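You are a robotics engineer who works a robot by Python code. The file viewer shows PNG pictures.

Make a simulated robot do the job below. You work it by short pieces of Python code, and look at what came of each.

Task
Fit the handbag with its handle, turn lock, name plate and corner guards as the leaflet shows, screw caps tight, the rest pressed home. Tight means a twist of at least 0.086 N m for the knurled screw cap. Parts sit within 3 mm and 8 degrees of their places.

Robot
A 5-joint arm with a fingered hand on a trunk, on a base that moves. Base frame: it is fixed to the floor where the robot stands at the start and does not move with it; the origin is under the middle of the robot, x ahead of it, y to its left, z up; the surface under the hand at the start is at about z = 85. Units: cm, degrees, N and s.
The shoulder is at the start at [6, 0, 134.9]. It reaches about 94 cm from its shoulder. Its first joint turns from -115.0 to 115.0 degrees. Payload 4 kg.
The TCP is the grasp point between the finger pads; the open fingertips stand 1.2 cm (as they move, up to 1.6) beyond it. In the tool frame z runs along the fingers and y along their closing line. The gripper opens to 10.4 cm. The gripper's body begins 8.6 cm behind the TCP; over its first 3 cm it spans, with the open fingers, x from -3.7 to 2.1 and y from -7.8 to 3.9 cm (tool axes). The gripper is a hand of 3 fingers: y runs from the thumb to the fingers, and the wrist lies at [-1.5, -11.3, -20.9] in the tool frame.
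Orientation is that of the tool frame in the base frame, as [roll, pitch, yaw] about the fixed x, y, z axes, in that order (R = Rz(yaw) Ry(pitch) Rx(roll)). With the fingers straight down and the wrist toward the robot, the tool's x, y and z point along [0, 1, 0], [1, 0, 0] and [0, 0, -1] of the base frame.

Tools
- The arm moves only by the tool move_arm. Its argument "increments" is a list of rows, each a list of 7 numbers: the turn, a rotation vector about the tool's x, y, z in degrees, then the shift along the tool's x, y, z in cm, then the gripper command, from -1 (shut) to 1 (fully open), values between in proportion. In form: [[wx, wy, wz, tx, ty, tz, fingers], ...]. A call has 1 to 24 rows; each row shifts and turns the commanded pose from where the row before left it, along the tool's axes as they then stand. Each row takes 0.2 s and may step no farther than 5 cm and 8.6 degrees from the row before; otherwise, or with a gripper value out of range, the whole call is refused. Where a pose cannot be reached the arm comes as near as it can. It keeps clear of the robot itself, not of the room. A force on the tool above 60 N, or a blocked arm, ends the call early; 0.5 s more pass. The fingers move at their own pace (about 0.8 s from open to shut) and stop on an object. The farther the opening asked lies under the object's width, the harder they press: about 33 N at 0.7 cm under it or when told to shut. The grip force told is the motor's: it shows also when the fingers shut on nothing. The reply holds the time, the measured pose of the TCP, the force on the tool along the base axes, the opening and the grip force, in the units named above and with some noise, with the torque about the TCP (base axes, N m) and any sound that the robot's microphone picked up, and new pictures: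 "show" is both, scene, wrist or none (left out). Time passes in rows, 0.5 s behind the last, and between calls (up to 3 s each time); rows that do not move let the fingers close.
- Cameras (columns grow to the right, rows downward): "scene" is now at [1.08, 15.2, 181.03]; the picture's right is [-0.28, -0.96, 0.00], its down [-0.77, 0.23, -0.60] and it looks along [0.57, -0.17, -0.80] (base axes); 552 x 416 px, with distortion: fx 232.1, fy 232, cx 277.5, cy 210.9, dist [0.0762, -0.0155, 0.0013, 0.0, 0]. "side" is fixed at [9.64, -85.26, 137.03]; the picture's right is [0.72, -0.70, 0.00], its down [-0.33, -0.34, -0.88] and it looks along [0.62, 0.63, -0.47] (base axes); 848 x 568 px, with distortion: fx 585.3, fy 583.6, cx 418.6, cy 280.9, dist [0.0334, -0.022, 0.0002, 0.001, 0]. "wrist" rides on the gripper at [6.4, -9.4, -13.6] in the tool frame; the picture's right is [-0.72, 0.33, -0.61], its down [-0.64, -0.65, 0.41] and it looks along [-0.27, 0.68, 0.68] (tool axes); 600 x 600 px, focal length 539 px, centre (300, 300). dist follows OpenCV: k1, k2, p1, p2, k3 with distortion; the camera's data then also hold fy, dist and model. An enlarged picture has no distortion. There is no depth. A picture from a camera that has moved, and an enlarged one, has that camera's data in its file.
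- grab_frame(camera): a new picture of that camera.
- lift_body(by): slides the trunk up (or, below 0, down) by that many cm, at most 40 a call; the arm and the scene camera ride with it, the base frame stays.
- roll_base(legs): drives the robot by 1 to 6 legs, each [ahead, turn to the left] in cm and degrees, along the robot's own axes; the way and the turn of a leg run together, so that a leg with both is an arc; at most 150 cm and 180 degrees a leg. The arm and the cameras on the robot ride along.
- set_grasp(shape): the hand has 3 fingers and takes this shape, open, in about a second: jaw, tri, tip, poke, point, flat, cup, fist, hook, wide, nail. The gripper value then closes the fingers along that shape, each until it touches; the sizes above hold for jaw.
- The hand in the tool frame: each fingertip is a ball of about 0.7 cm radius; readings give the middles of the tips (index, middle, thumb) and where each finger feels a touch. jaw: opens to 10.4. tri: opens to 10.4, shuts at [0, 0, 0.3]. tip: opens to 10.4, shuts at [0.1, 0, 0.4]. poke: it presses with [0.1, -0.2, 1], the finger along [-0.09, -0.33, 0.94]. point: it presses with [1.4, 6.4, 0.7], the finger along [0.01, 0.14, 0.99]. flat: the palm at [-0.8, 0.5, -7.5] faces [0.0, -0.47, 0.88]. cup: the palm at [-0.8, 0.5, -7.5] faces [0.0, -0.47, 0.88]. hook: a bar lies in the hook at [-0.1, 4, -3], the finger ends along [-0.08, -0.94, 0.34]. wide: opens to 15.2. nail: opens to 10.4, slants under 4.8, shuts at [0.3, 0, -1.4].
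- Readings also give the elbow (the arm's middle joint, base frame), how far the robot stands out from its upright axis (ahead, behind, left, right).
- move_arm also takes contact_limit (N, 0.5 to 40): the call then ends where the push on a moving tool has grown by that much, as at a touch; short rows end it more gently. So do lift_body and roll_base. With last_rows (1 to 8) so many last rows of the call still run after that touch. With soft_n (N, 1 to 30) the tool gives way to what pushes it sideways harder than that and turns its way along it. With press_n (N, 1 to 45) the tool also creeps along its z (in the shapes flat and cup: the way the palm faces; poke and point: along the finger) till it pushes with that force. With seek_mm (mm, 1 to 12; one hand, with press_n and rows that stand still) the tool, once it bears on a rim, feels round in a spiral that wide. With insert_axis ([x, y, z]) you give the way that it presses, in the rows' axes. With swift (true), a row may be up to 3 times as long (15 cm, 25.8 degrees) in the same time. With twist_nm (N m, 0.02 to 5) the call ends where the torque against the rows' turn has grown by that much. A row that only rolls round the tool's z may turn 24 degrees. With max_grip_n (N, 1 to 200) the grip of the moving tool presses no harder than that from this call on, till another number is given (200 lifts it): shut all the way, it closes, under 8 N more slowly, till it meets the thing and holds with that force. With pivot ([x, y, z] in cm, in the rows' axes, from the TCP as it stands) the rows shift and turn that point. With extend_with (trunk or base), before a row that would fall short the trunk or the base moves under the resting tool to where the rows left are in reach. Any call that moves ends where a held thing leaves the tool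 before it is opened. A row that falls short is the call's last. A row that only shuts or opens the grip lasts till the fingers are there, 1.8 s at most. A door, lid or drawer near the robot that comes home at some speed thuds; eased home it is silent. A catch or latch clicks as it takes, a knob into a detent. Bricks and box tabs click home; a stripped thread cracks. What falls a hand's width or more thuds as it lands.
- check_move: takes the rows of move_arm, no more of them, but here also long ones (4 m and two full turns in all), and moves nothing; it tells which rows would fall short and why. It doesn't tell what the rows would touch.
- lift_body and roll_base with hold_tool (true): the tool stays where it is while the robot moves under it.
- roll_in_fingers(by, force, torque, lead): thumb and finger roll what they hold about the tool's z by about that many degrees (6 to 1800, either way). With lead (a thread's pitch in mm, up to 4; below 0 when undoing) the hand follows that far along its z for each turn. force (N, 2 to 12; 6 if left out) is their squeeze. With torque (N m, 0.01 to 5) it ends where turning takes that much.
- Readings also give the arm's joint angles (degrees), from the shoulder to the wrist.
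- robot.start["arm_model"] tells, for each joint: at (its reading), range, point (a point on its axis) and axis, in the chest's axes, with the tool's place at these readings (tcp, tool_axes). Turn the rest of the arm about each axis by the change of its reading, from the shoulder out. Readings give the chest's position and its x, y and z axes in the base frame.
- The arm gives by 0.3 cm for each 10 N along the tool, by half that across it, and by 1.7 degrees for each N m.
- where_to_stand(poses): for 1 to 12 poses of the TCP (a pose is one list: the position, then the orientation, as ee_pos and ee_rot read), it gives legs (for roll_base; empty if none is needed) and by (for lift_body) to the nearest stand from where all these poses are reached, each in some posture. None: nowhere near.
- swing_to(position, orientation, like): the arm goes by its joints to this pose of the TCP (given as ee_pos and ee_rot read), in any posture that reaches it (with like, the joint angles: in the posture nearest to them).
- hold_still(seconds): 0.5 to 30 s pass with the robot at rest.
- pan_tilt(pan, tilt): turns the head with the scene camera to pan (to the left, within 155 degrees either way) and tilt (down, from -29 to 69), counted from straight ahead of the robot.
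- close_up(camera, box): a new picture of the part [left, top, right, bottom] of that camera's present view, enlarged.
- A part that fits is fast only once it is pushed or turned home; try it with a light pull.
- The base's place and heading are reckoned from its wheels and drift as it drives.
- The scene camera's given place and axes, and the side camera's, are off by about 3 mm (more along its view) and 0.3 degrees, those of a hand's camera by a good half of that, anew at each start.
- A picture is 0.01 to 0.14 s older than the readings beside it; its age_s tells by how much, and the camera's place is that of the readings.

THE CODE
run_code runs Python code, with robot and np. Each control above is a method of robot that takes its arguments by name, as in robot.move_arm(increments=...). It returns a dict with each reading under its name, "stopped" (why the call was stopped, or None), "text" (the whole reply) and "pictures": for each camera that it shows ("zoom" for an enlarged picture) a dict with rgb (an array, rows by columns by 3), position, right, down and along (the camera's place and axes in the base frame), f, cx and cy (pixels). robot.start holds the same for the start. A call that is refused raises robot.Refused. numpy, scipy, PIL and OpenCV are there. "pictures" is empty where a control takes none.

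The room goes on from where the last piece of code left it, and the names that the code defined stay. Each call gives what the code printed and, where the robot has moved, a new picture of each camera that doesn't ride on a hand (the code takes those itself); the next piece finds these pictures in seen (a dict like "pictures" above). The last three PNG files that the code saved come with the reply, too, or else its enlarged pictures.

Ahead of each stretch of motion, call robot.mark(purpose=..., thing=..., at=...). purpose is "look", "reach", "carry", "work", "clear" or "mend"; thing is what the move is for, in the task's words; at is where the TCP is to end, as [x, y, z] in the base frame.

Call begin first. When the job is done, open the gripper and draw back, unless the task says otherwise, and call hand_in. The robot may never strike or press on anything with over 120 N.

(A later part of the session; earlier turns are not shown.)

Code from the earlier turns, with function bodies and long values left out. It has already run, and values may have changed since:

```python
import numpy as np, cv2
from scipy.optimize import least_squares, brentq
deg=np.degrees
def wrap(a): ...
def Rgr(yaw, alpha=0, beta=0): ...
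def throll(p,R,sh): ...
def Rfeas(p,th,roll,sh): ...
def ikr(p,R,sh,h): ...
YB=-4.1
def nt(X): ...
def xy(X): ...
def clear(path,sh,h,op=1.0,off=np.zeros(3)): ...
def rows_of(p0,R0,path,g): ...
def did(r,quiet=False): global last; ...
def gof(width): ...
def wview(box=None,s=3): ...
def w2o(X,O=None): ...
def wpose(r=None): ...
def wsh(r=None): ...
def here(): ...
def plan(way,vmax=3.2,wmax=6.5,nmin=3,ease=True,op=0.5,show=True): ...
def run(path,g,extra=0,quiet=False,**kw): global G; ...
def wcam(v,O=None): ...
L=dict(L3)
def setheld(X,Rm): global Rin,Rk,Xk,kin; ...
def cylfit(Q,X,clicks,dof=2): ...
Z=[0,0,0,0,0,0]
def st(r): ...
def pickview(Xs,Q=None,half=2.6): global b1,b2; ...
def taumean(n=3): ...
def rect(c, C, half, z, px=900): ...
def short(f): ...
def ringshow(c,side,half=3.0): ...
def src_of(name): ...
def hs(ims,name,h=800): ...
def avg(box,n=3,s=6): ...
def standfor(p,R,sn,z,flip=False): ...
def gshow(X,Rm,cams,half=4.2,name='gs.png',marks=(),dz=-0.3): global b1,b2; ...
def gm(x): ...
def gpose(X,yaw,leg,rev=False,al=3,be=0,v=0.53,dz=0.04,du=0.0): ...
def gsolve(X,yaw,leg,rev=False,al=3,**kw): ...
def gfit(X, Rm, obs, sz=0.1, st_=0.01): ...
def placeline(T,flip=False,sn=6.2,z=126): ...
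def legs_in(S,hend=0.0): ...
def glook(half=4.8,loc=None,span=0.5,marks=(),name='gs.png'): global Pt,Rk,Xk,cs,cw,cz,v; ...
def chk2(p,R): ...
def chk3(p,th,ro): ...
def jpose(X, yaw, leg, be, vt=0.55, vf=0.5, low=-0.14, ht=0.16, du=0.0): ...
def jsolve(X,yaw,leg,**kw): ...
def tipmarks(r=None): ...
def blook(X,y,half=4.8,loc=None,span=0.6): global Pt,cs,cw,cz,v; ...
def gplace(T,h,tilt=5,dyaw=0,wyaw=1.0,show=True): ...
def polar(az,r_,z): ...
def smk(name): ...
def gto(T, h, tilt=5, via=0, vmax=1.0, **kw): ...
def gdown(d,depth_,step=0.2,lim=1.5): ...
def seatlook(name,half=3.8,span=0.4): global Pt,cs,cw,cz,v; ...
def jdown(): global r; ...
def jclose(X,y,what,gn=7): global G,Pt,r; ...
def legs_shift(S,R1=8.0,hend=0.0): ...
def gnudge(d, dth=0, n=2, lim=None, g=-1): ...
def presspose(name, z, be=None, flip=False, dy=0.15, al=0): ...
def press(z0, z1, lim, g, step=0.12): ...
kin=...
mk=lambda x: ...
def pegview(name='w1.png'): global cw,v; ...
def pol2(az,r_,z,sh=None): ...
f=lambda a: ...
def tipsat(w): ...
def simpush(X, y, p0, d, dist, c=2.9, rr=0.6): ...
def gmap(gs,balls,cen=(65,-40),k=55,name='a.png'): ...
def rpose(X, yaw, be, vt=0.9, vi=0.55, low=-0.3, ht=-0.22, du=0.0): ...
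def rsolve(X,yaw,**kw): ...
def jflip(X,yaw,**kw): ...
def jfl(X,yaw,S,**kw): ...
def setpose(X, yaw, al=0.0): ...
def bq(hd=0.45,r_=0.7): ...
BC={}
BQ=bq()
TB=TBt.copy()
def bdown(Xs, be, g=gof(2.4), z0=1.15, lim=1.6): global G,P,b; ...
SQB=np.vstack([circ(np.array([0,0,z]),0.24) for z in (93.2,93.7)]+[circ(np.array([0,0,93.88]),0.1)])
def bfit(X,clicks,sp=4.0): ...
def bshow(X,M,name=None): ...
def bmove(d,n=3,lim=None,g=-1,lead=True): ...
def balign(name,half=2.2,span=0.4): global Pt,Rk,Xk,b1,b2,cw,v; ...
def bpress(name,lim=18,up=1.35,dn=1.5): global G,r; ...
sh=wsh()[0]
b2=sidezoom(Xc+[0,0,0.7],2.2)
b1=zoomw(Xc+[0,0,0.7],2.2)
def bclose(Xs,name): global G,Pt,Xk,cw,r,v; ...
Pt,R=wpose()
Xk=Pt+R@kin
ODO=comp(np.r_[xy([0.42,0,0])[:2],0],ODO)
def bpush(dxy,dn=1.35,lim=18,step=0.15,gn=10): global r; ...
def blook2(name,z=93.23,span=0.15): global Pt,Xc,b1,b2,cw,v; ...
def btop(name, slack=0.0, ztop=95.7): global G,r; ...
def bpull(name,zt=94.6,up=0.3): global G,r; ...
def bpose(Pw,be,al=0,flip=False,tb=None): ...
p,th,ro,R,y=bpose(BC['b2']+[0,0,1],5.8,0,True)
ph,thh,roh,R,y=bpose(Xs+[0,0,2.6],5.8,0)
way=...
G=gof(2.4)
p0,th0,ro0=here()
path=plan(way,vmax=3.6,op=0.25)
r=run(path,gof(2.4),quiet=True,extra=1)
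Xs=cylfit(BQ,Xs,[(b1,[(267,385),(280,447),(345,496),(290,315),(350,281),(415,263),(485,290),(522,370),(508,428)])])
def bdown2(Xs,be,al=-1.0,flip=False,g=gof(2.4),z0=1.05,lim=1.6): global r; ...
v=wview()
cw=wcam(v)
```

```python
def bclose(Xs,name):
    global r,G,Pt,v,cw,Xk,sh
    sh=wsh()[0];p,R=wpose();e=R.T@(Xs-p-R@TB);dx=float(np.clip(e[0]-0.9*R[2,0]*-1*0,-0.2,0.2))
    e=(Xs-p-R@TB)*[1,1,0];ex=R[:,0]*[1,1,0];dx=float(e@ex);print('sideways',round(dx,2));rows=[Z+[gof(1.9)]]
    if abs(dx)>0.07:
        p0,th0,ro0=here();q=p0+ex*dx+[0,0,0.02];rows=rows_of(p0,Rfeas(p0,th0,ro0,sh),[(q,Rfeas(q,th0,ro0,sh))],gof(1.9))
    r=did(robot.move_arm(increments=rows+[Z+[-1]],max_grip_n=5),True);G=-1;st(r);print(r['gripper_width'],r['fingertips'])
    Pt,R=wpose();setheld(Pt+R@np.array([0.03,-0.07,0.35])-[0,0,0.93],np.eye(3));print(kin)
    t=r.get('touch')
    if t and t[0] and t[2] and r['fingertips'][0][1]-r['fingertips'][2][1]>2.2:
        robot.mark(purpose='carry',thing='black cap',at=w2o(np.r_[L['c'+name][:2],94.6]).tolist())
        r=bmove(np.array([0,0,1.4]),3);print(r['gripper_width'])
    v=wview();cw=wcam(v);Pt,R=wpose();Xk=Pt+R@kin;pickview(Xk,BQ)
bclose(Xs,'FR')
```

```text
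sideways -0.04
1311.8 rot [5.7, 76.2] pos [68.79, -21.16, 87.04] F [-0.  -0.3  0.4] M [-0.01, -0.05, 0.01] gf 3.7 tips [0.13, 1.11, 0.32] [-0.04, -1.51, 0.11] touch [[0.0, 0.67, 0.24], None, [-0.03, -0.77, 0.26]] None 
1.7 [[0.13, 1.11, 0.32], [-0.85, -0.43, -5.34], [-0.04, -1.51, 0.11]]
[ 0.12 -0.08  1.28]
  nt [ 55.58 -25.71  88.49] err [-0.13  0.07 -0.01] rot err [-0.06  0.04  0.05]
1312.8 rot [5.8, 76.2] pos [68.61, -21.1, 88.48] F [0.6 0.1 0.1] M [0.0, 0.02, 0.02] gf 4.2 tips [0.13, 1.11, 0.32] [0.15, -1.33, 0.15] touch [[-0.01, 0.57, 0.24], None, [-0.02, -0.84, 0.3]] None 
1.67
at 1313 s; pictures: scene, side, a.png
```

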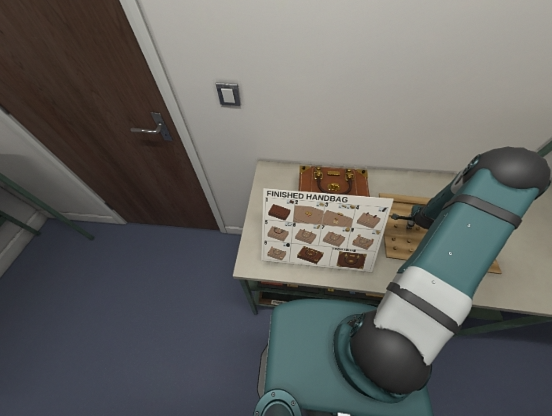

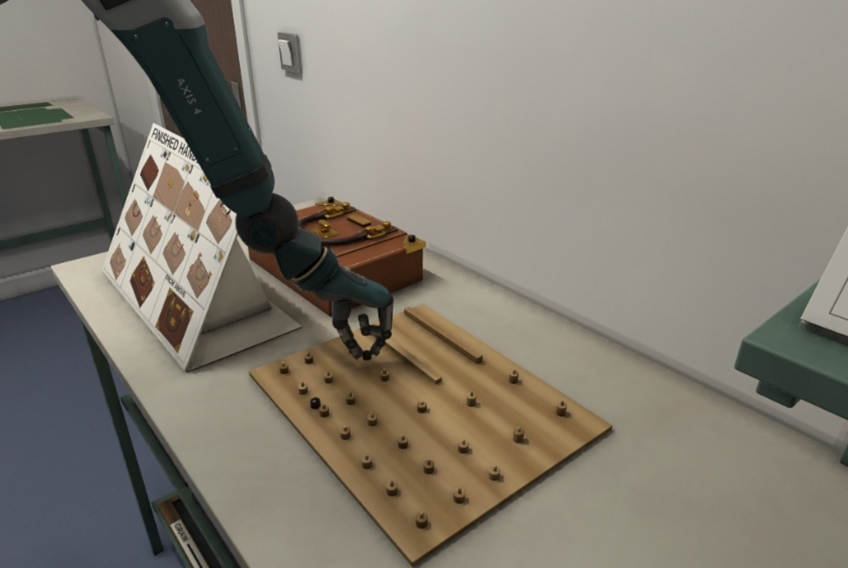

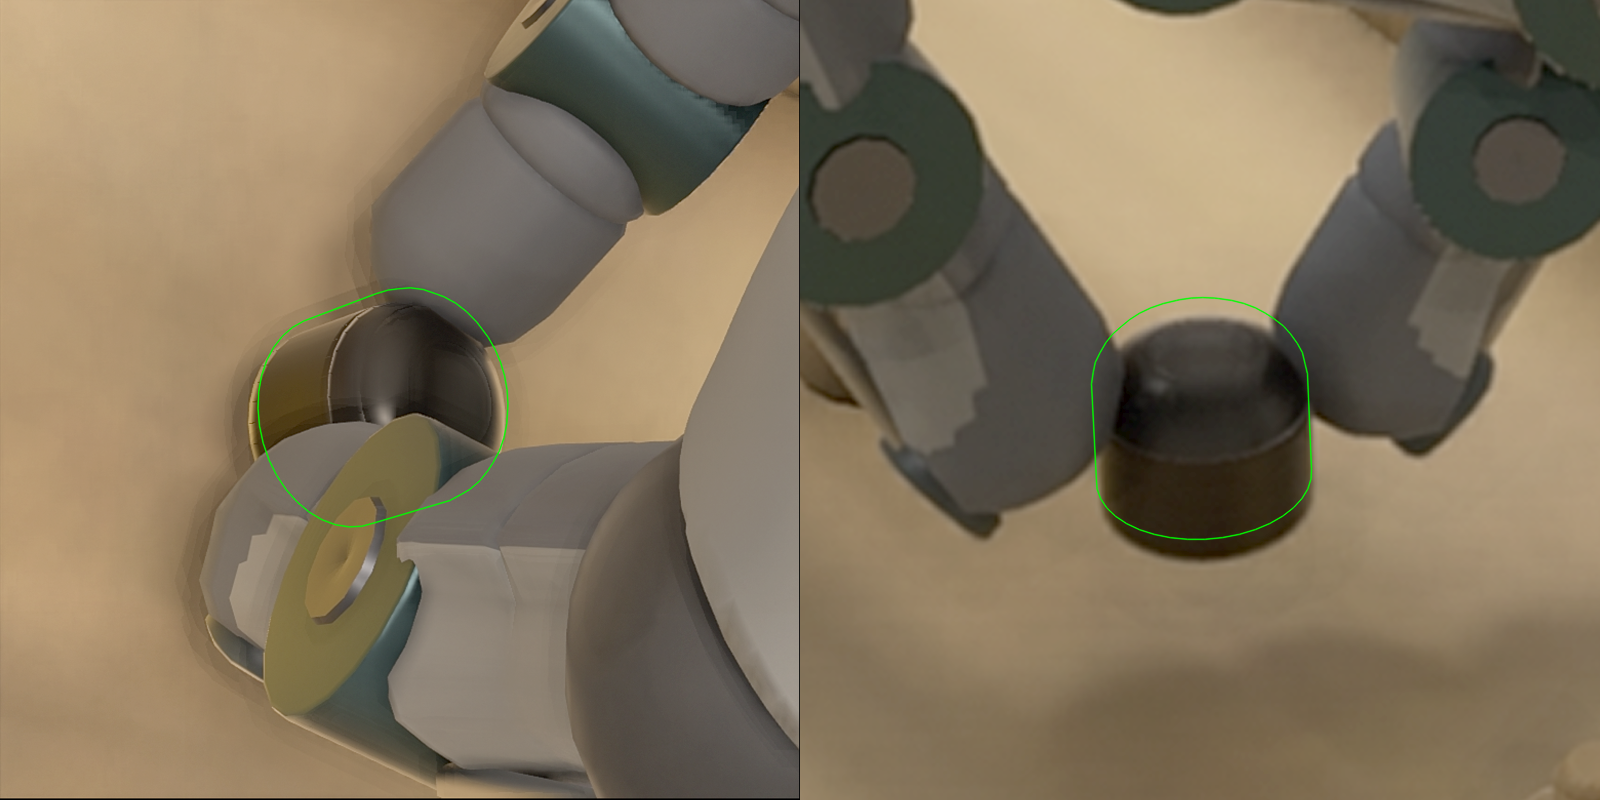

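```python
Xk=cylfit(BQ,Xk,[(b1,[(248,420),(255,455),(265,365),(300,333),(370,306),(490,355),(505,410),(500,445)])]);setheld(Xk,np.eye(3));print(kin)
def bover(name,z): return bpose(np.r_[L['c'+name][:2],z],5.8,-0.5,True,kin)
pt,tht,rot_,R,y=bover('FR',94.7)
p0,th0,ro0=here()
way=[(p0+xy([0.3,0.3,2.5]),th0-2,ro0+4),(xy([57,-23,95.5]),4,80),(xy([59.3,-15.5,98.6]),-29,152),(pt+xy([-0.1,-1.2,2.2]),tht+1,rot_-2),(pt,tht,rot_)]
path=plan(way,vmax=3.0,wmax=7.6,op=0.2)
print(np.array([nt(q) for q,_ in path])[::3].round(1))
```

```text
cylfit [ 55.43 -25.65  87.21] [-0.03 -0.01  0.    0.01  0.   -0.02 -0.02 -0.  ]
[ 0.12 -0.18  1.27]
rows 31 clear {'fore': 7.0, 'upper': 14.5, 'hand': 7.4, 'cam': 4.4, 'tip': 13.7, 'fing': 8.4} qmin [ 13.  51.  39. -15.  -8.  49.] qmax [ 34.   77.3 103.1 101.2 170.5  67.8]
[[ 55.7 -25.6  89.8]
 [ 56.2 -24.9  92.4]
 [ 56.4 -24.5  93.7]
 [ 56.6 -24.   94.4]
 [ 56.8 -23.5  95. ]
 [ 57.1 -22.7  95.8]
 [ 57.6 -21.5  96.9]
 [ 58.1 -19.7  97.8]
 [ 58.9 -17.2  98.5]
 [ 59.9 -12.5  98.5]
 [ 60.5  -8.4  96. ]]
at 1313 s; pictures: none, as the robot has not moved
```

```python
r=run(path,-1,quiet=True,extra=1);st(r);print(r['gripper_width'],r['joint angles'])
balign('FR',span=1.0)
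```

```text
nt [60.57 -8.43 96.1 ] err [ 0.1  -0.01  0.11] rot err [ 0.18 -0.1   0.23]
1320.1 rot [6.0, -83.5] pos [70.13, -3.2, 96.1] F [-0.2 -0.6 -0.5] M [0.0, 0.04, -0.01] gf 5.0 tips [0.12, 0.92, 0.36] [0.18, -1.34, 0.37] touch [[-0.04, 0.53, 0.46], None, [-0.04, -0.77, 0.31]] None 
1.26 [13.4, 77.7, 0.0, 39.0, 0.0, 101.1, 170.2]
locbag n 61 of 69 rms 0.008 shift [-0.07  0.09  0.01] rot [0.   0.   0.06]
cap [60.68 -8.33 94.83] off the stud [0.03 0.09]
at 1320 s; pictures: scene, side, a.png
```

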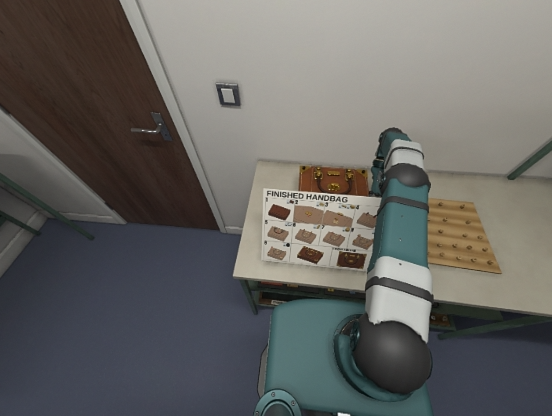

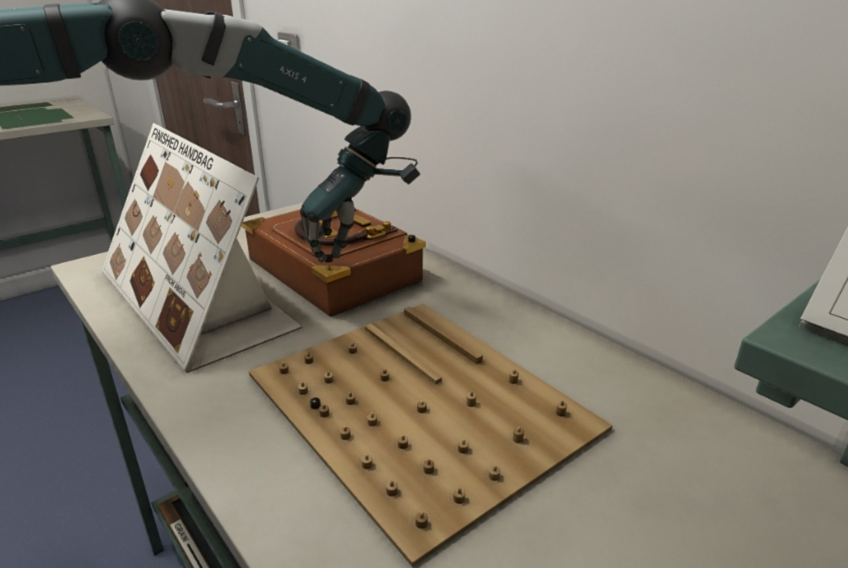

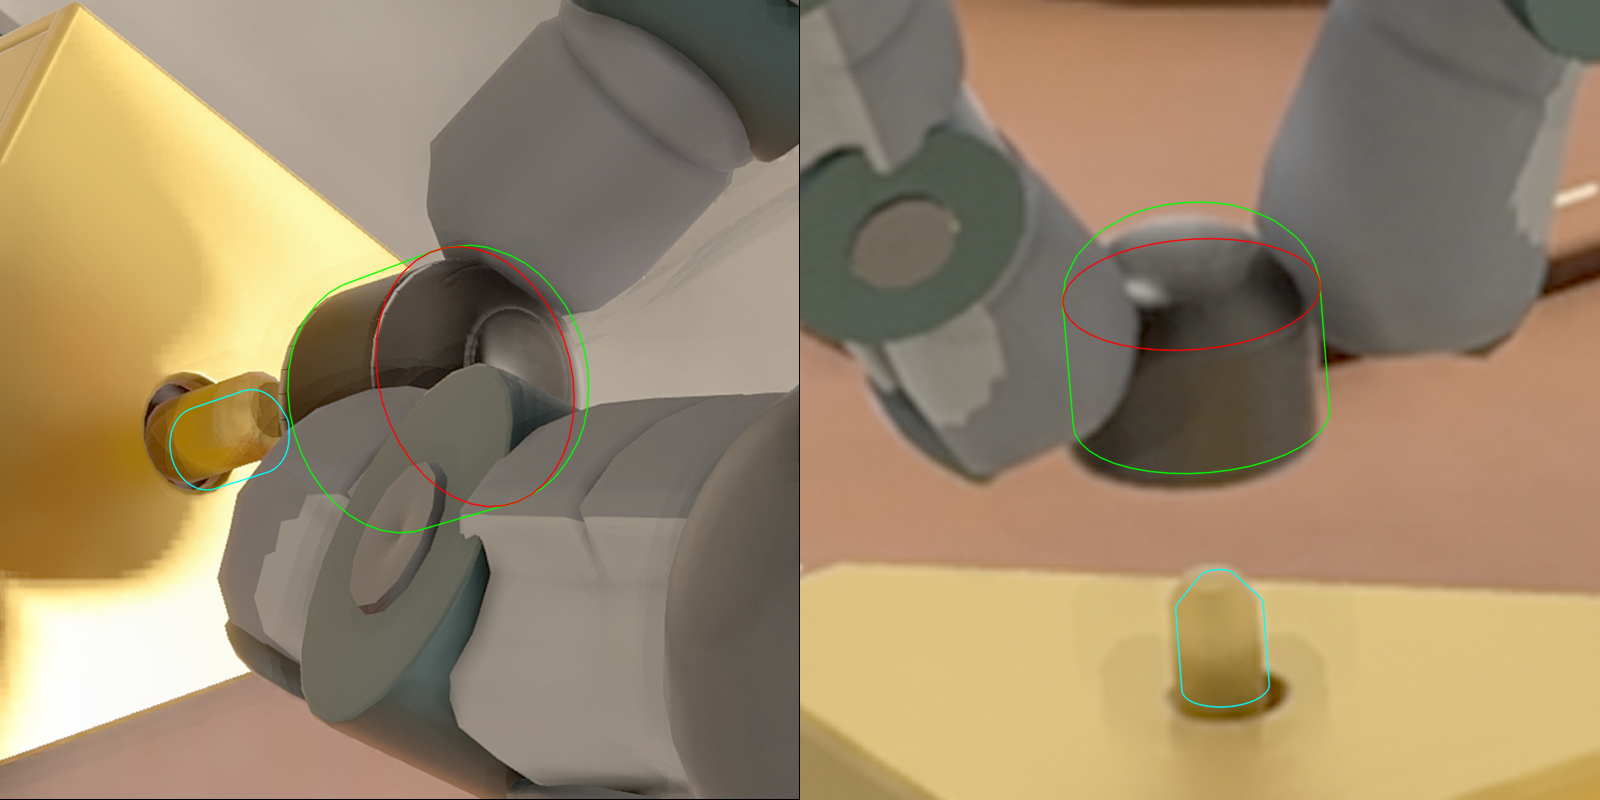

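```python
Xh,Mh=bfit(Xk,[(b1,[(281,400),(287,345),(322,299),(400,270),(440,258),(582,400)]),(b2,[(270,452),(300,475),(380,490),(460,480),(505,455),(517,420),(513,350),(385,214),(330,226)])])
setheld(Xh,Mh);print(kin)
St=cylfit(SQB,np.r_[L['cFR'][:2],0],[(b1,[(200,387),(245,372),(205,472),(240,459)]),(b2,[(372,615),(374,680),(459,615),(462,680)])]);print(nt(St-L['cFR'])[:2])
L['cFR0']=L['cFR'].copy();L['cFR']=np.r_[St[:2],L['cFR'][2]]
r=bmove(np.r_[St[:2],94.1]-Xh,4,2)
balign('FR',span=0.3)
```

```text
bfit [60.64 -8.27 94.71] axis lean (n,t) deg [ 1.1 -1.3] [-0.01 -0.02 -0.01  0.01  0.01 -0.    0.01  0.   -0.   -0.01  0.    0.01  0.02 -0.02 -0.01]
[ 0.07 -0.15  1.39]
cylfit [60.57 -8.49  0.  ] [ 0.02  0.01 -0.01  0.05  0.01 -0.01 -0.    0.01]
[-0.07 -0.07]
  nt [60.47 -8.6  95.45] err [ 0.04 -0.05 -0.03] rot err [-0.1   0.05 -0.1 ]
1321.3 rot [5.9, -83.8] pos [70.21, -3.52, 95.44] F [-0.7 -0.5 -0.7] M [-0.02, 0.01, -0.03] gf 4.5 tips [0.12, 0.92, 0.36] [0.18, -1.34, 0.37] touch [[-0.03, 0.42, 0.32], None, [0.01, -0.92, 0.32]] None 
locbag n 61 of 70 rms 0.008 shift [-0.    0.03  0.04] rot [ 0.02  0.   -0.06]
cap [60.61 -8.51 94.1 ] off the stud [ 0.04 -0.02]
at 1321 s; pictures: scene, side, a.png
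```

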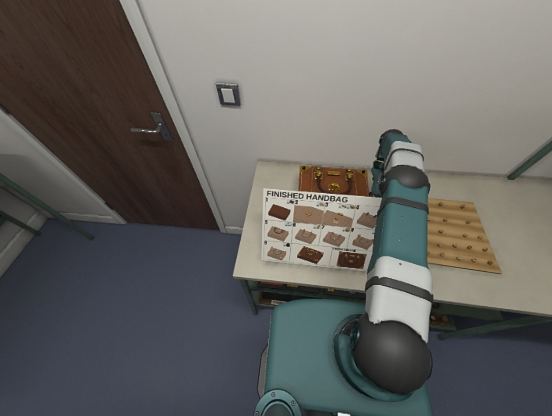

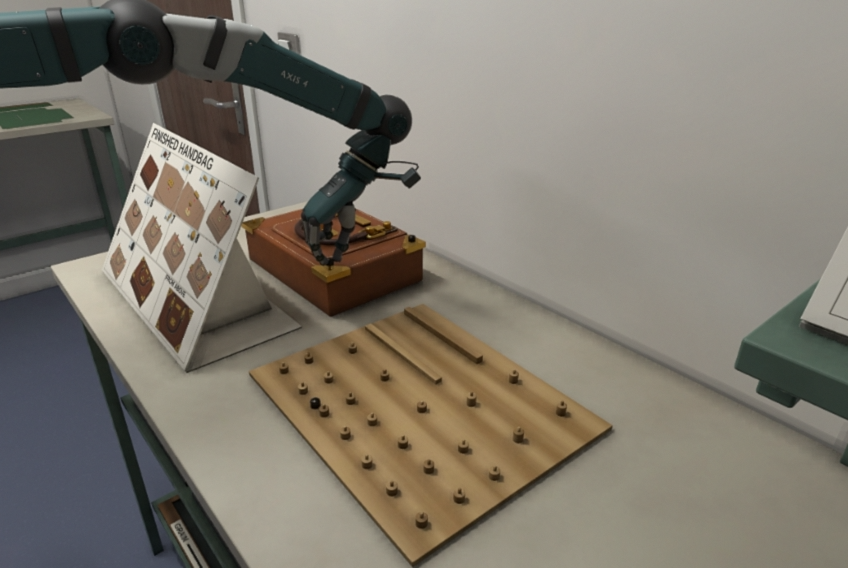

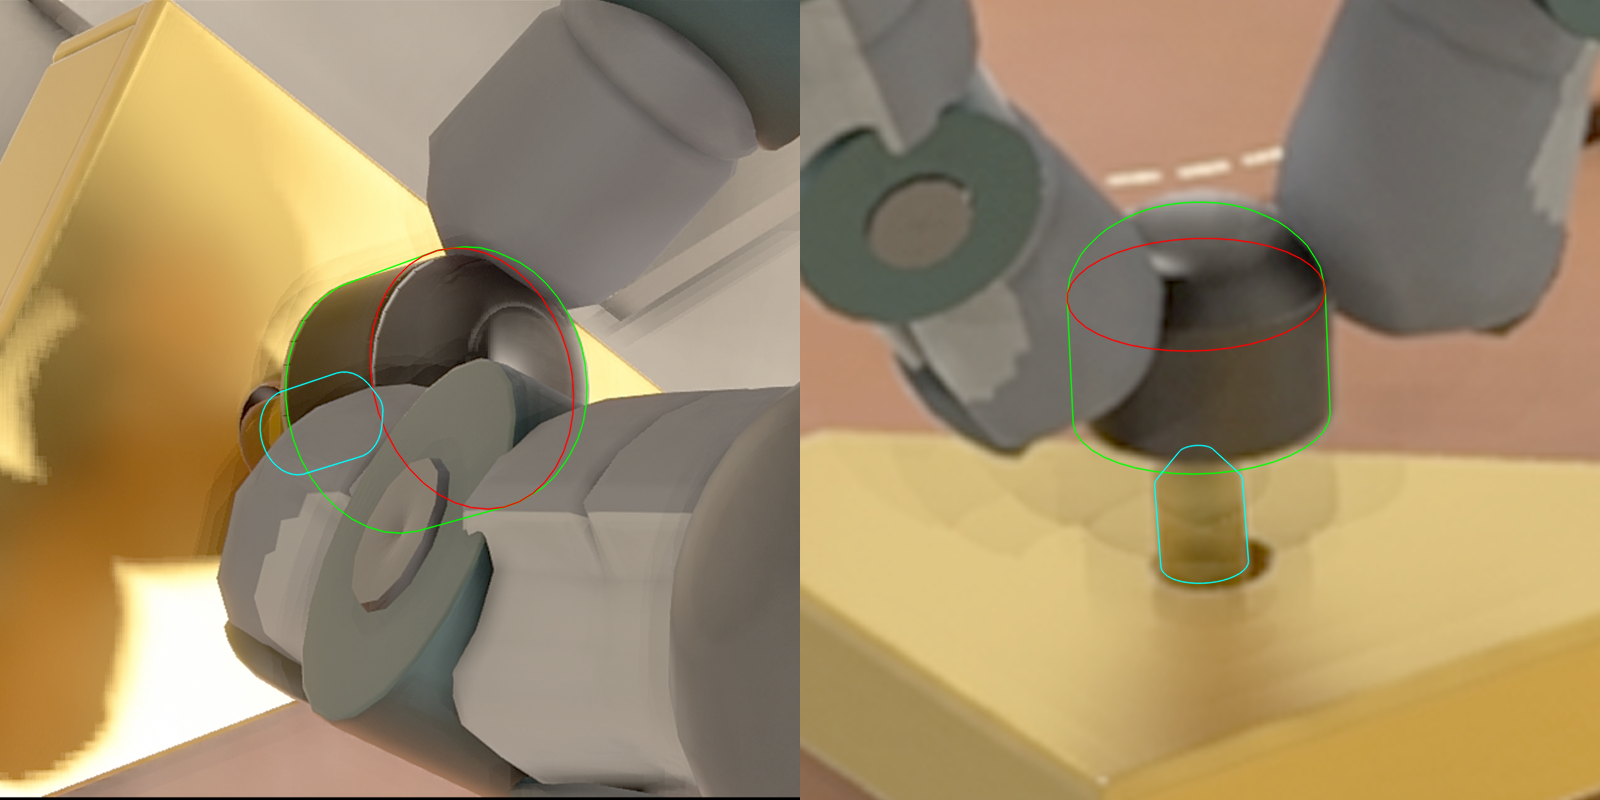

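```python
r=bmove(xy([-0.05,0.02,-0.95]),7,1.6)
balign('FR',span=0.2)
```

```text
STOPPED stopped in row 7: the force on the tool changed by as much as was asked; the commanded pose now lies on the row's line, as far along as the tool got
  nt [60.4  -8.64 94.72] err [-0.02 -0.09  0.22] rot err [ 0.01 -0.04 -0.  ]
1323.3 rot [5.9, -83.8] pos [70.17, -3.59, 94.74] F [-0.3 -1.   2.1] M [0.02, -0.04, -0.02] gf 2.9 tips [0.13, 0.85, 0.29] [-0.04, -1.27, 0.36] touch [[0.01, 0.53, 0.39], None, [-0.09, -0.8, 0.39]] stopped in row 7: the force on the tool changed by as much as was asked; the commanded pose now lies on the row's line, as far along as the tool got 
locbag n 62 of 68 rms 0.009 shift [ 0.01 -0.02  0.02] rot [-0.    0.   -0.03]
cap [60.55 -8.6  93.34] off the stud [-0.02 -0.11]
at 1323 s; pictures: scene, side, a.png
```

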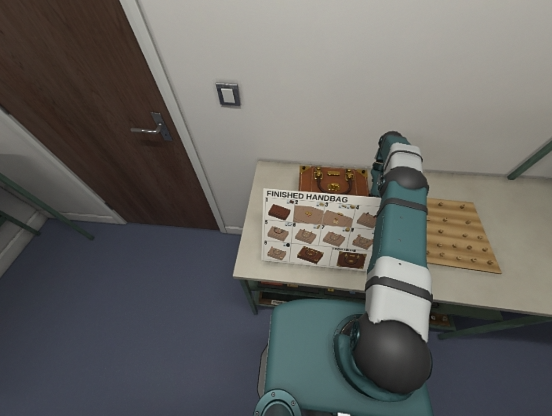

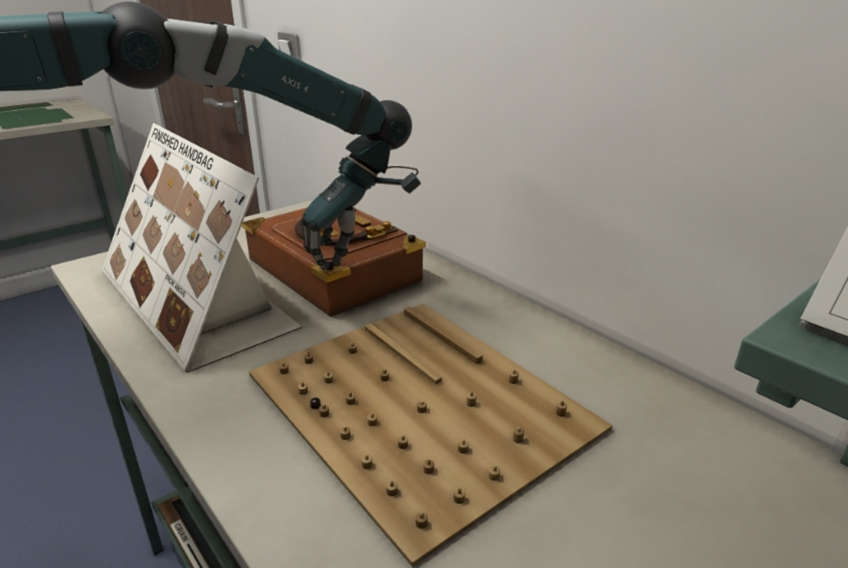

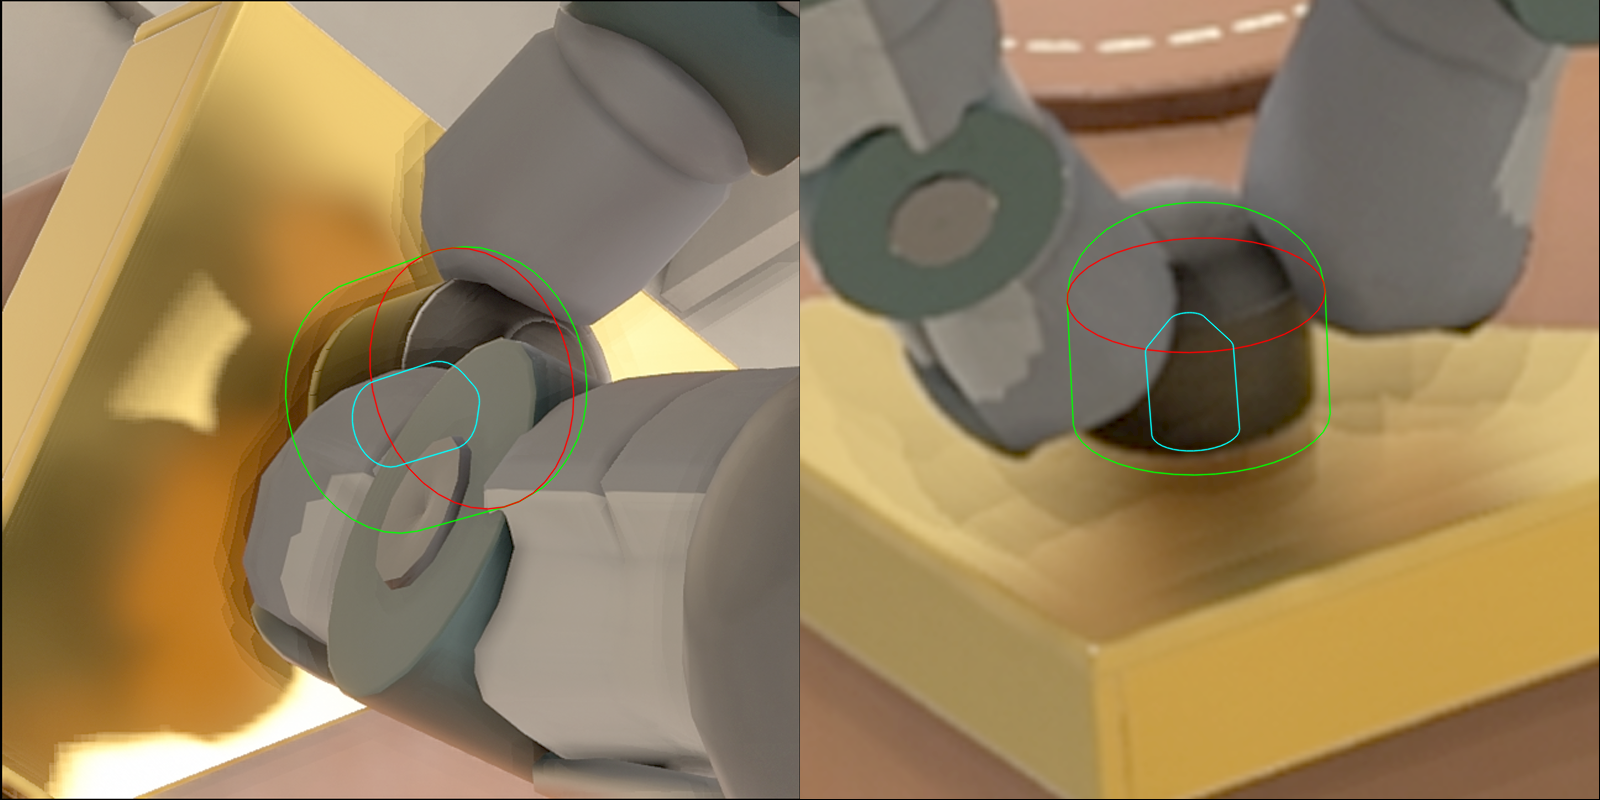

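```python
L['cFR']=(L['cFR']*0.35+L['cFR0']*0.65)
btop('FR',slack=0.1)
blook2('FR',93.37,0.25);e=nt(Pt+wpose()[1]@np.array([0.07,-0.03,0.3])-L['cFR']);print(e)
```

```text
shift [0.19 0.26 0.  ] up 0.97
  nt [60.45 -8.51 95.4 ] err [-0.01  0.07 -0.02] rot err [-0.11  0.01  0.06]
1325.0 rot [5.8, -83.7] pos [70.18, -3.48, 95.35] F [ 0.1 -0.3  0.3] M [-0.02, 0.01, -0.05] gf 0.1 tips [0.03, 1.79, 0.35] [-0.05, -1.97, 0.25] touch None None 
  nt [60.48 -8.35 95.72] err [-0.11  0.05  0.04] rot err [-0.18  0.03 -0.19]
1326.1 rot [5.8, -83.7] pos [70.13, -3.24, 95.7] F [-0.3 -0.3  0.2] M [0.04, 0.0, 0.0] gf 0.1 tips [0.08, 1.14, 0.41] [0.07, -1.01, 0.37] touch None None 
0.92
locbag n 64 of 75 rms 0.007 shift [ 0.03 -0.    0.01] rot [0.   0.   0.08]
[-0.08  0.05  1.54]
at 1326 s; pictures: scene, side, a.png
```

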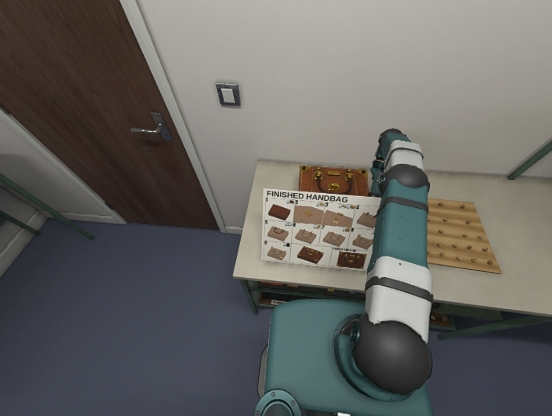

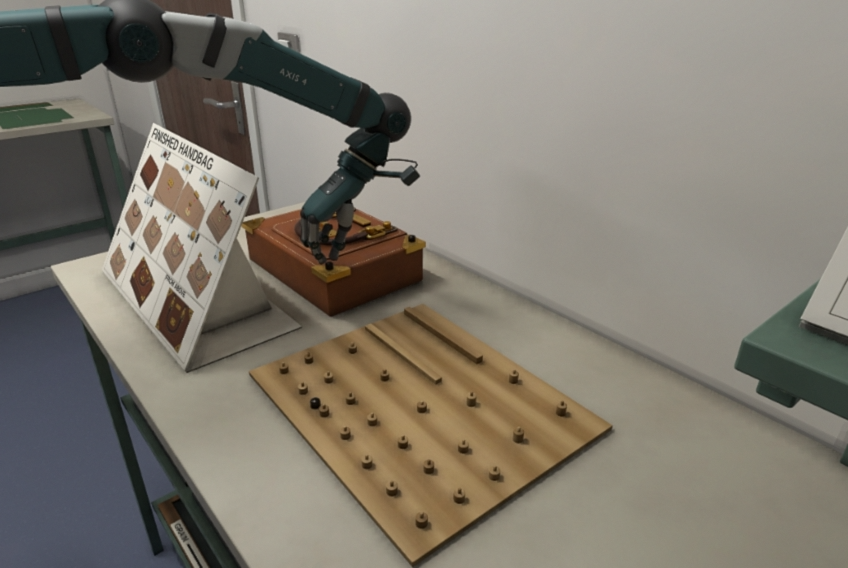

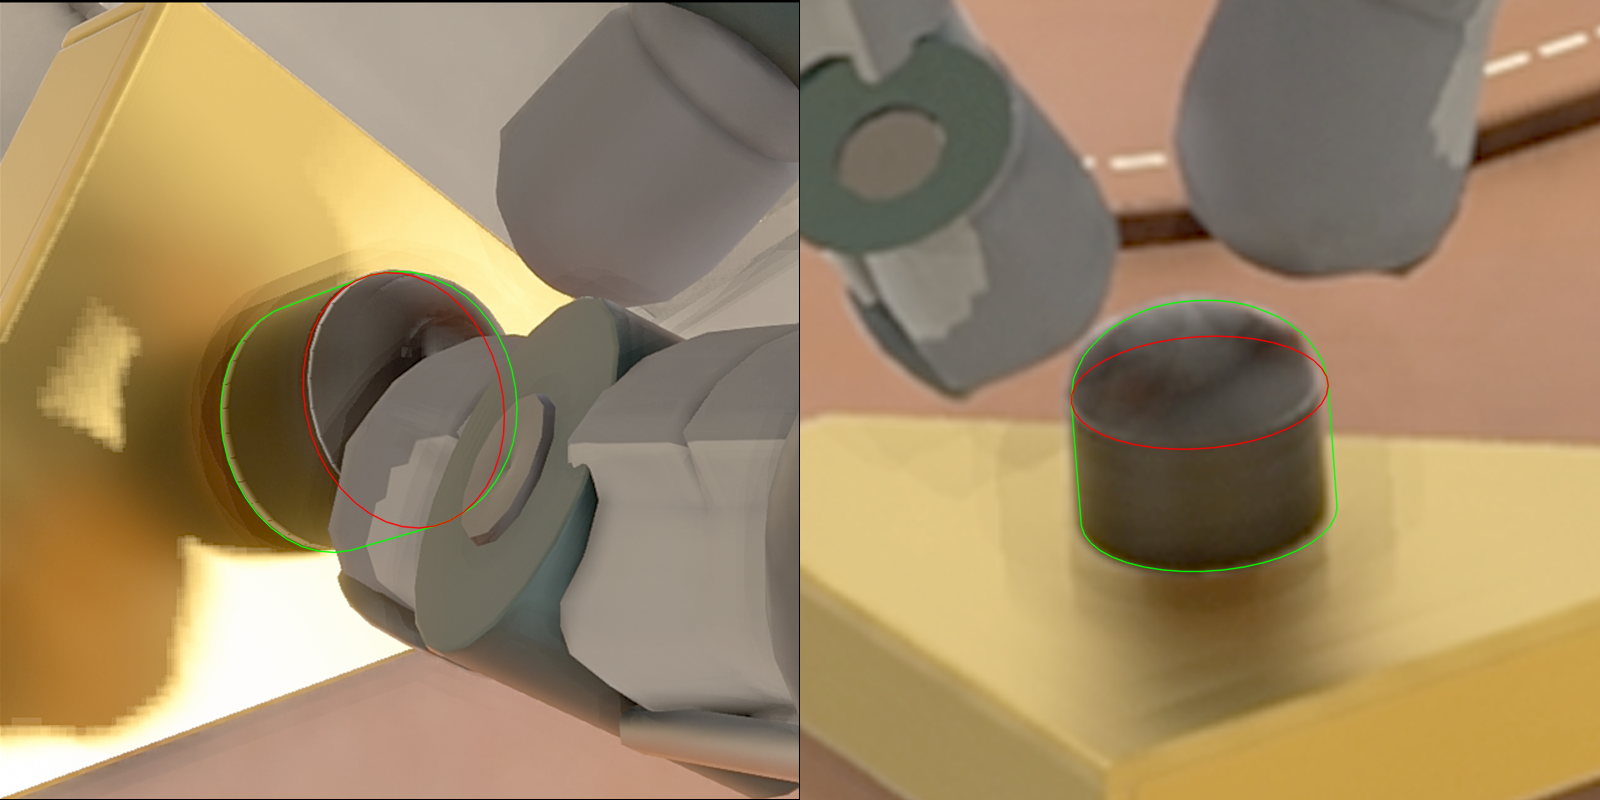

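```python
r=did(robot.move_arm(increments=[Z+[-1]],max_grip_n=6),True);print(r['fingertips'],r['grasp_force'])
r=bpush(xy([0.07,-0.05,0]),1.65,gn=6)
blook2('FR',93.23,0.25)
```

```text
[[0.12, 0.68, 0.39], [-0.81, -0.4, -5.06], [0.03, -0.41, 0.31]] 5.1
STOPPED stopped in row 10: the force on the tool changed by as much as was asked; the commanded pose now lies on the row's line, as far along as the tool got
  nt [60.72 -8.47 95.52] err [ 0.1  -0.05  1.42] rot err [0.04 0.16 0.04]
1329.4 rot [5.8, -83.7] pos [70.38, -3.33, 95.52] F [-0.7 -0.6  4.7] M [-0.02, 0.02, 0.02] gf 6.4 tips [0.12, 0.68, 0.39] [0.03, -0.41, 0.31] touch None stopped in row 10: the force on the tool changed by as much as was asked; the commanded pose now lies on the row's line, as far along as the tool got snap
heard snap 0.01
locbag n 72 of 79 rms 0.008 shift [-0.04  0.05  0.02] rot [ 0.    0.   -0.06]
at 1329 s; pictures: scene, side, a.png
```

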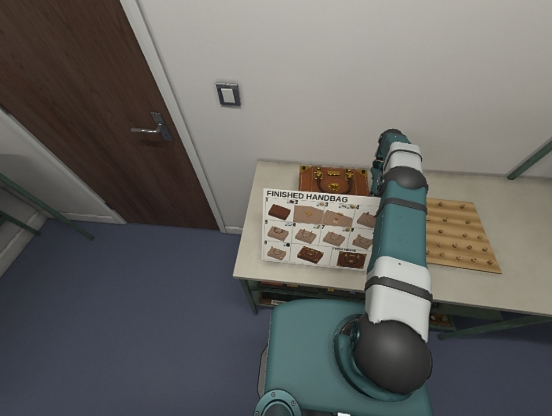

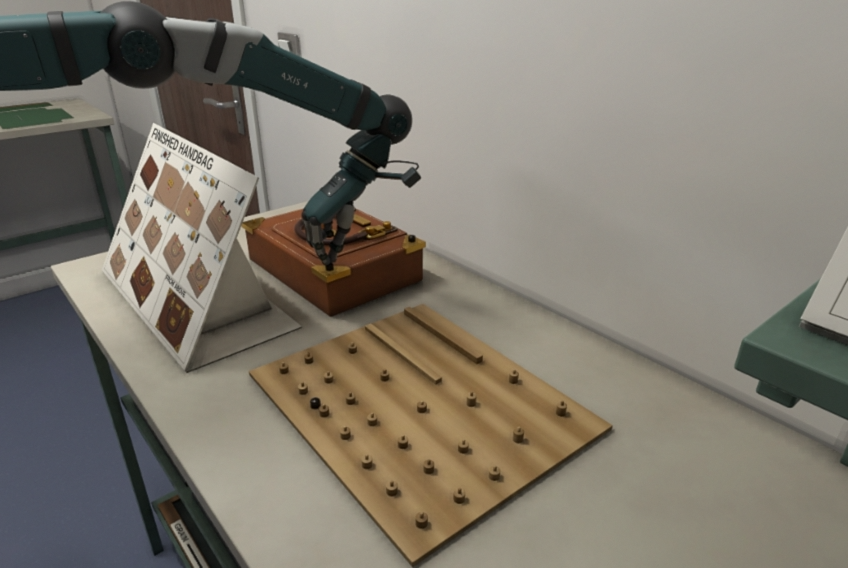

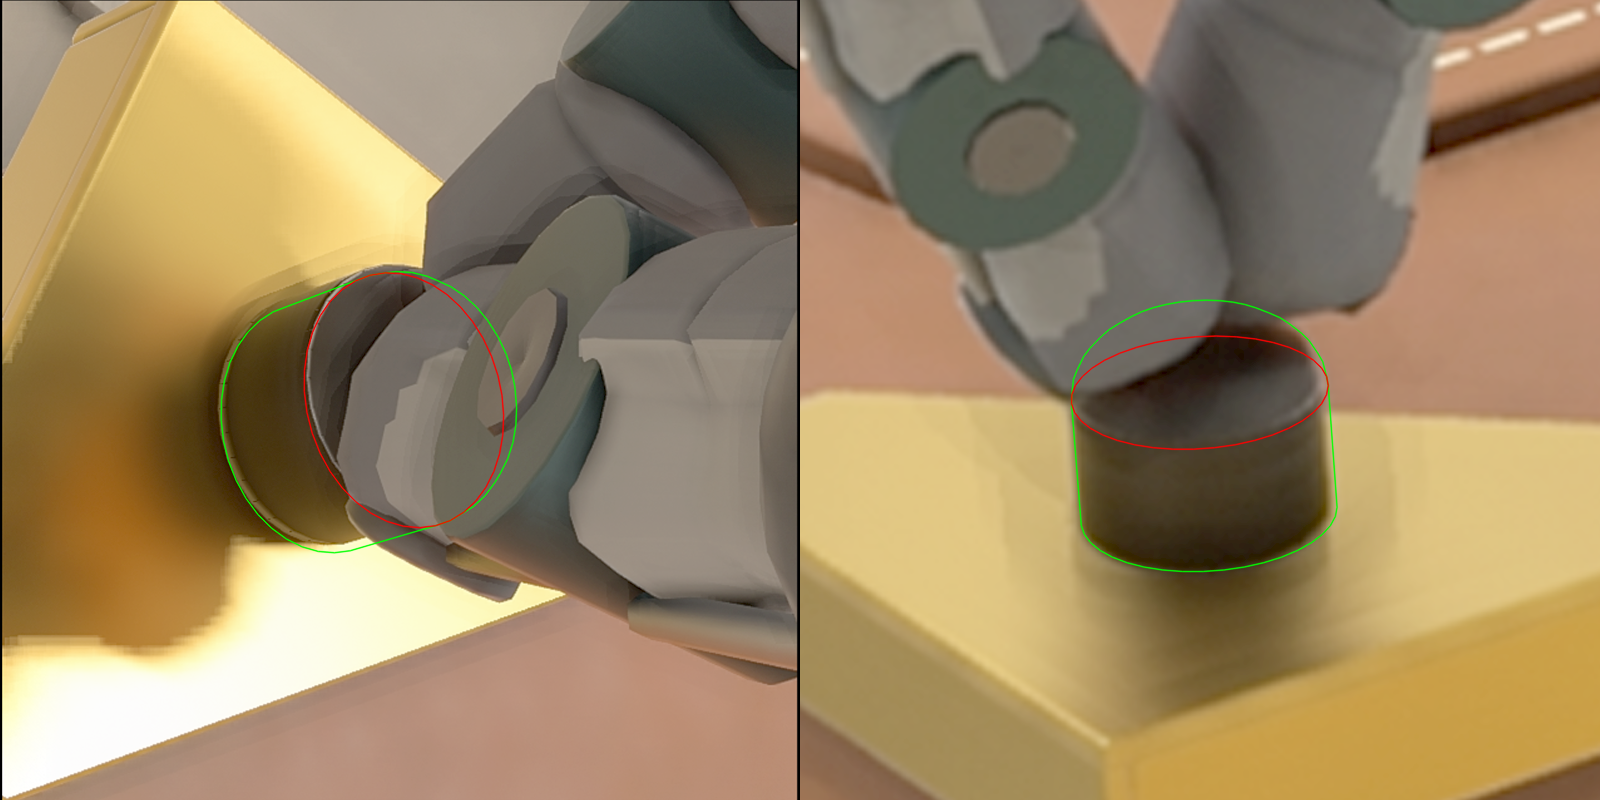

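```python
bpull('FR')
blook2('FR',93.23,0.25)
```

```text
nt [60.5  -8.44 94.55] err [-0.03  0.02 -0.27] rot err [-0.   -0.1   0.07]
1330.7 rot [5.8, -83.7] pos [70.16, -3.36, 94.55] F [ 0.1 -0.4  0. ] M [0.0, 0.0, 0.01] gf 0.1 tips [-0.03, 1.69, 0.39] [0.0, -1.9, 0.3] touch None None 
1332.2 rot [5.8, -83.7] pos [70.16, -3.38, 94.57] F [-0.3 -0.3  0.1] M [-0.01, 0.0, 0.0] gf 3.1 tips [0.1, 1.1, 0.39] [0.0, -1.32, 0.26] touch [[0.07, 0.54, 0.39], None, [-0.04, -0.72, 0.28]] None 
  nt [60.51 -8.45 94.75] err [ 0.01 -0.   -0.12] rot err [ 0.   -0.06  0.08]
1333.7 rot [5.8, -83.7] pos [70.15, -3.37, 94.71] F [-0.8 -0.6 -2.6] M [0.0, -0.02, -0.01] gf 6.9 tips [0.1, 1.1, 0.39] [-0.04, -1.29, 0.17] touch [[-0.03, 0.63, 0.31], None, [-0.18, -0.74, 0.34]] None 
pull [-0.8 -0.6 -2.6] 1.13
locbag n 63 of 67 rms 0.01 shift [-0.   -0.01  0.06] rot [ 0.03  0.   -0.  ]
at 1334 s; pictures: scene, side, a.png
```

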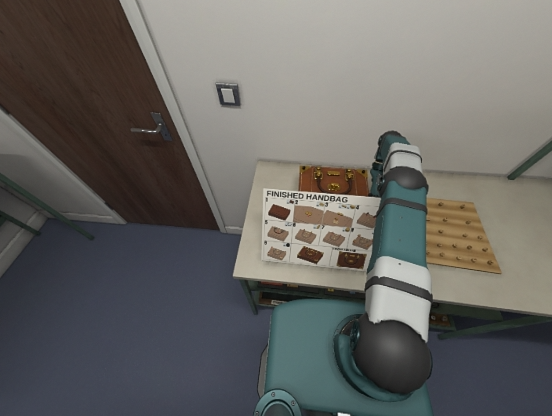

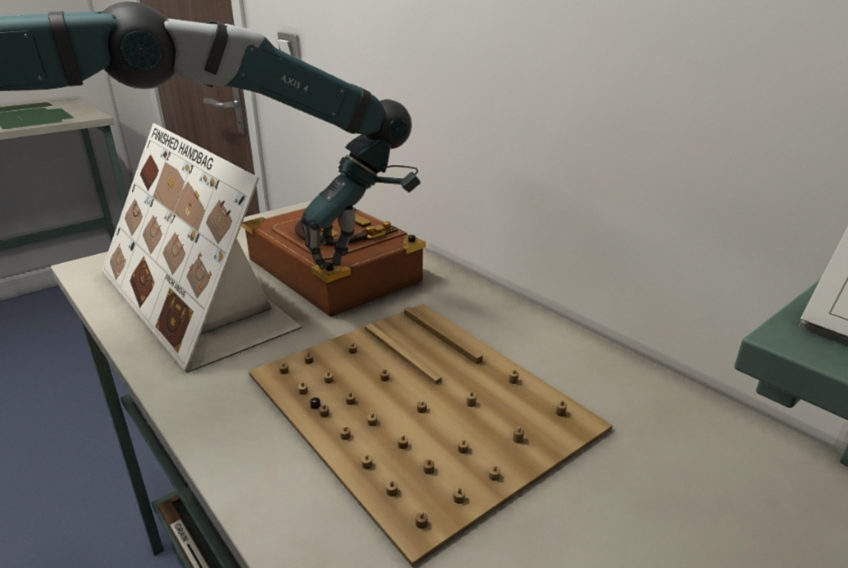

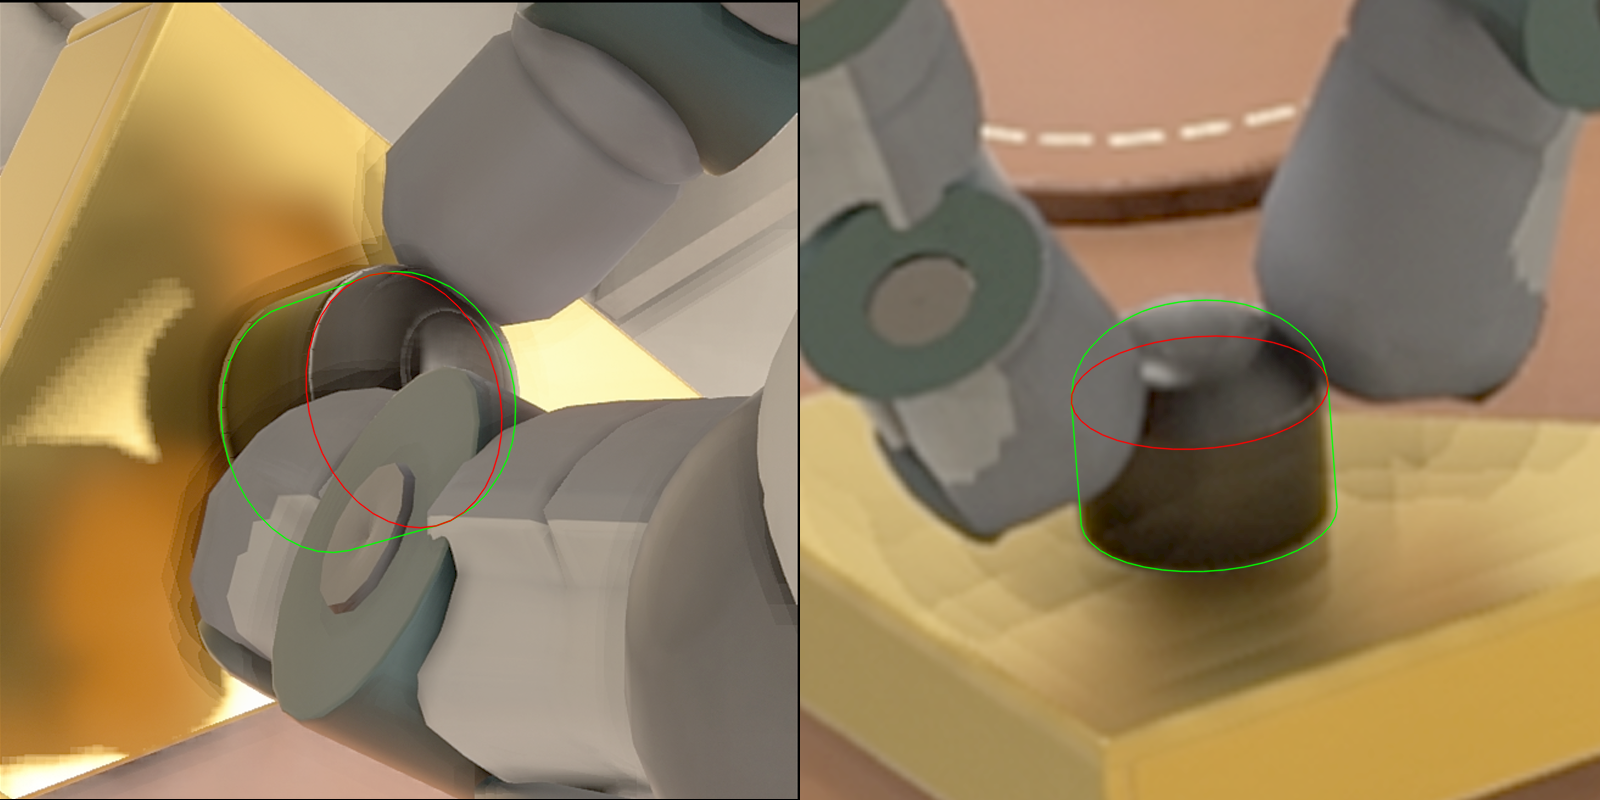

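```python
robot.mark(purpose='clear',thing='black cap',at=w2o(wpose()[0]+[0,0,3]).tolist())
r=did(robot.move_arm(increments=[Z+[gof(2.4)]],max_grip_n=5),True);G=gof(2.4)
Xs=BC['b2']+xy([-0.25,-0.1,0.1]);ph,thh,roh,R,y=bpose(Xs+[0,0,2.8],7,-1,True);print(y)
p0,th0,ro0=here()
path=plan([(p0+[0,0,2.4],th0,ro0),(xy([58,-15,97.6]),th0,ro0),(ph+xy([2.2,2.2,3.2]),thh,roh),(ph,thh,roh)],vmax=3.0,op=0.25)
robot.mark(purpose='reach',thing='black cap',at=w2o(Xs+[0,0,1.3]).tolist())
r=run(path,gof(2.4),quiet=True,extra=1);st(r);print(r['fingertips'],r['gripper_width'])
v=wview();cw=wcam(v);pickview(Xs,BQ)
```

```text
148.9085069992788
rows 12 clear {'fore': 7.8, 'upper': 14.6, 'hand': 8.7, 'cam': 18.8, 'tip': 12.5, 'fing': 8.4} qmin [ 14.  70.  39.  87. 169.  64.] qmax [ 41.   77.   58.2 101.8 170.5  67.9]
  nt [ 44.37 -28.55  88.88] err [-0.31  0.18 -0.07] rot err [0.24 0.27 0.01]
1338.1 rot [7.0, -109.9] pos [58.28, -26.2, 88.89] F [ 1.1 -0.2 -0.6] M [0.0, -0.03, 0.03] gf 0.0 tips [0.02, 1.94, 0.34] [-0.04, -1.98, 0.34] touch None None 
[[0.02, 1.94, 0.34], [-0.93, -0.36, -4.76], [-0.04, -1.98, 0.34]] 2.4
at 1338 s; pictures: scene, side, a.png
```

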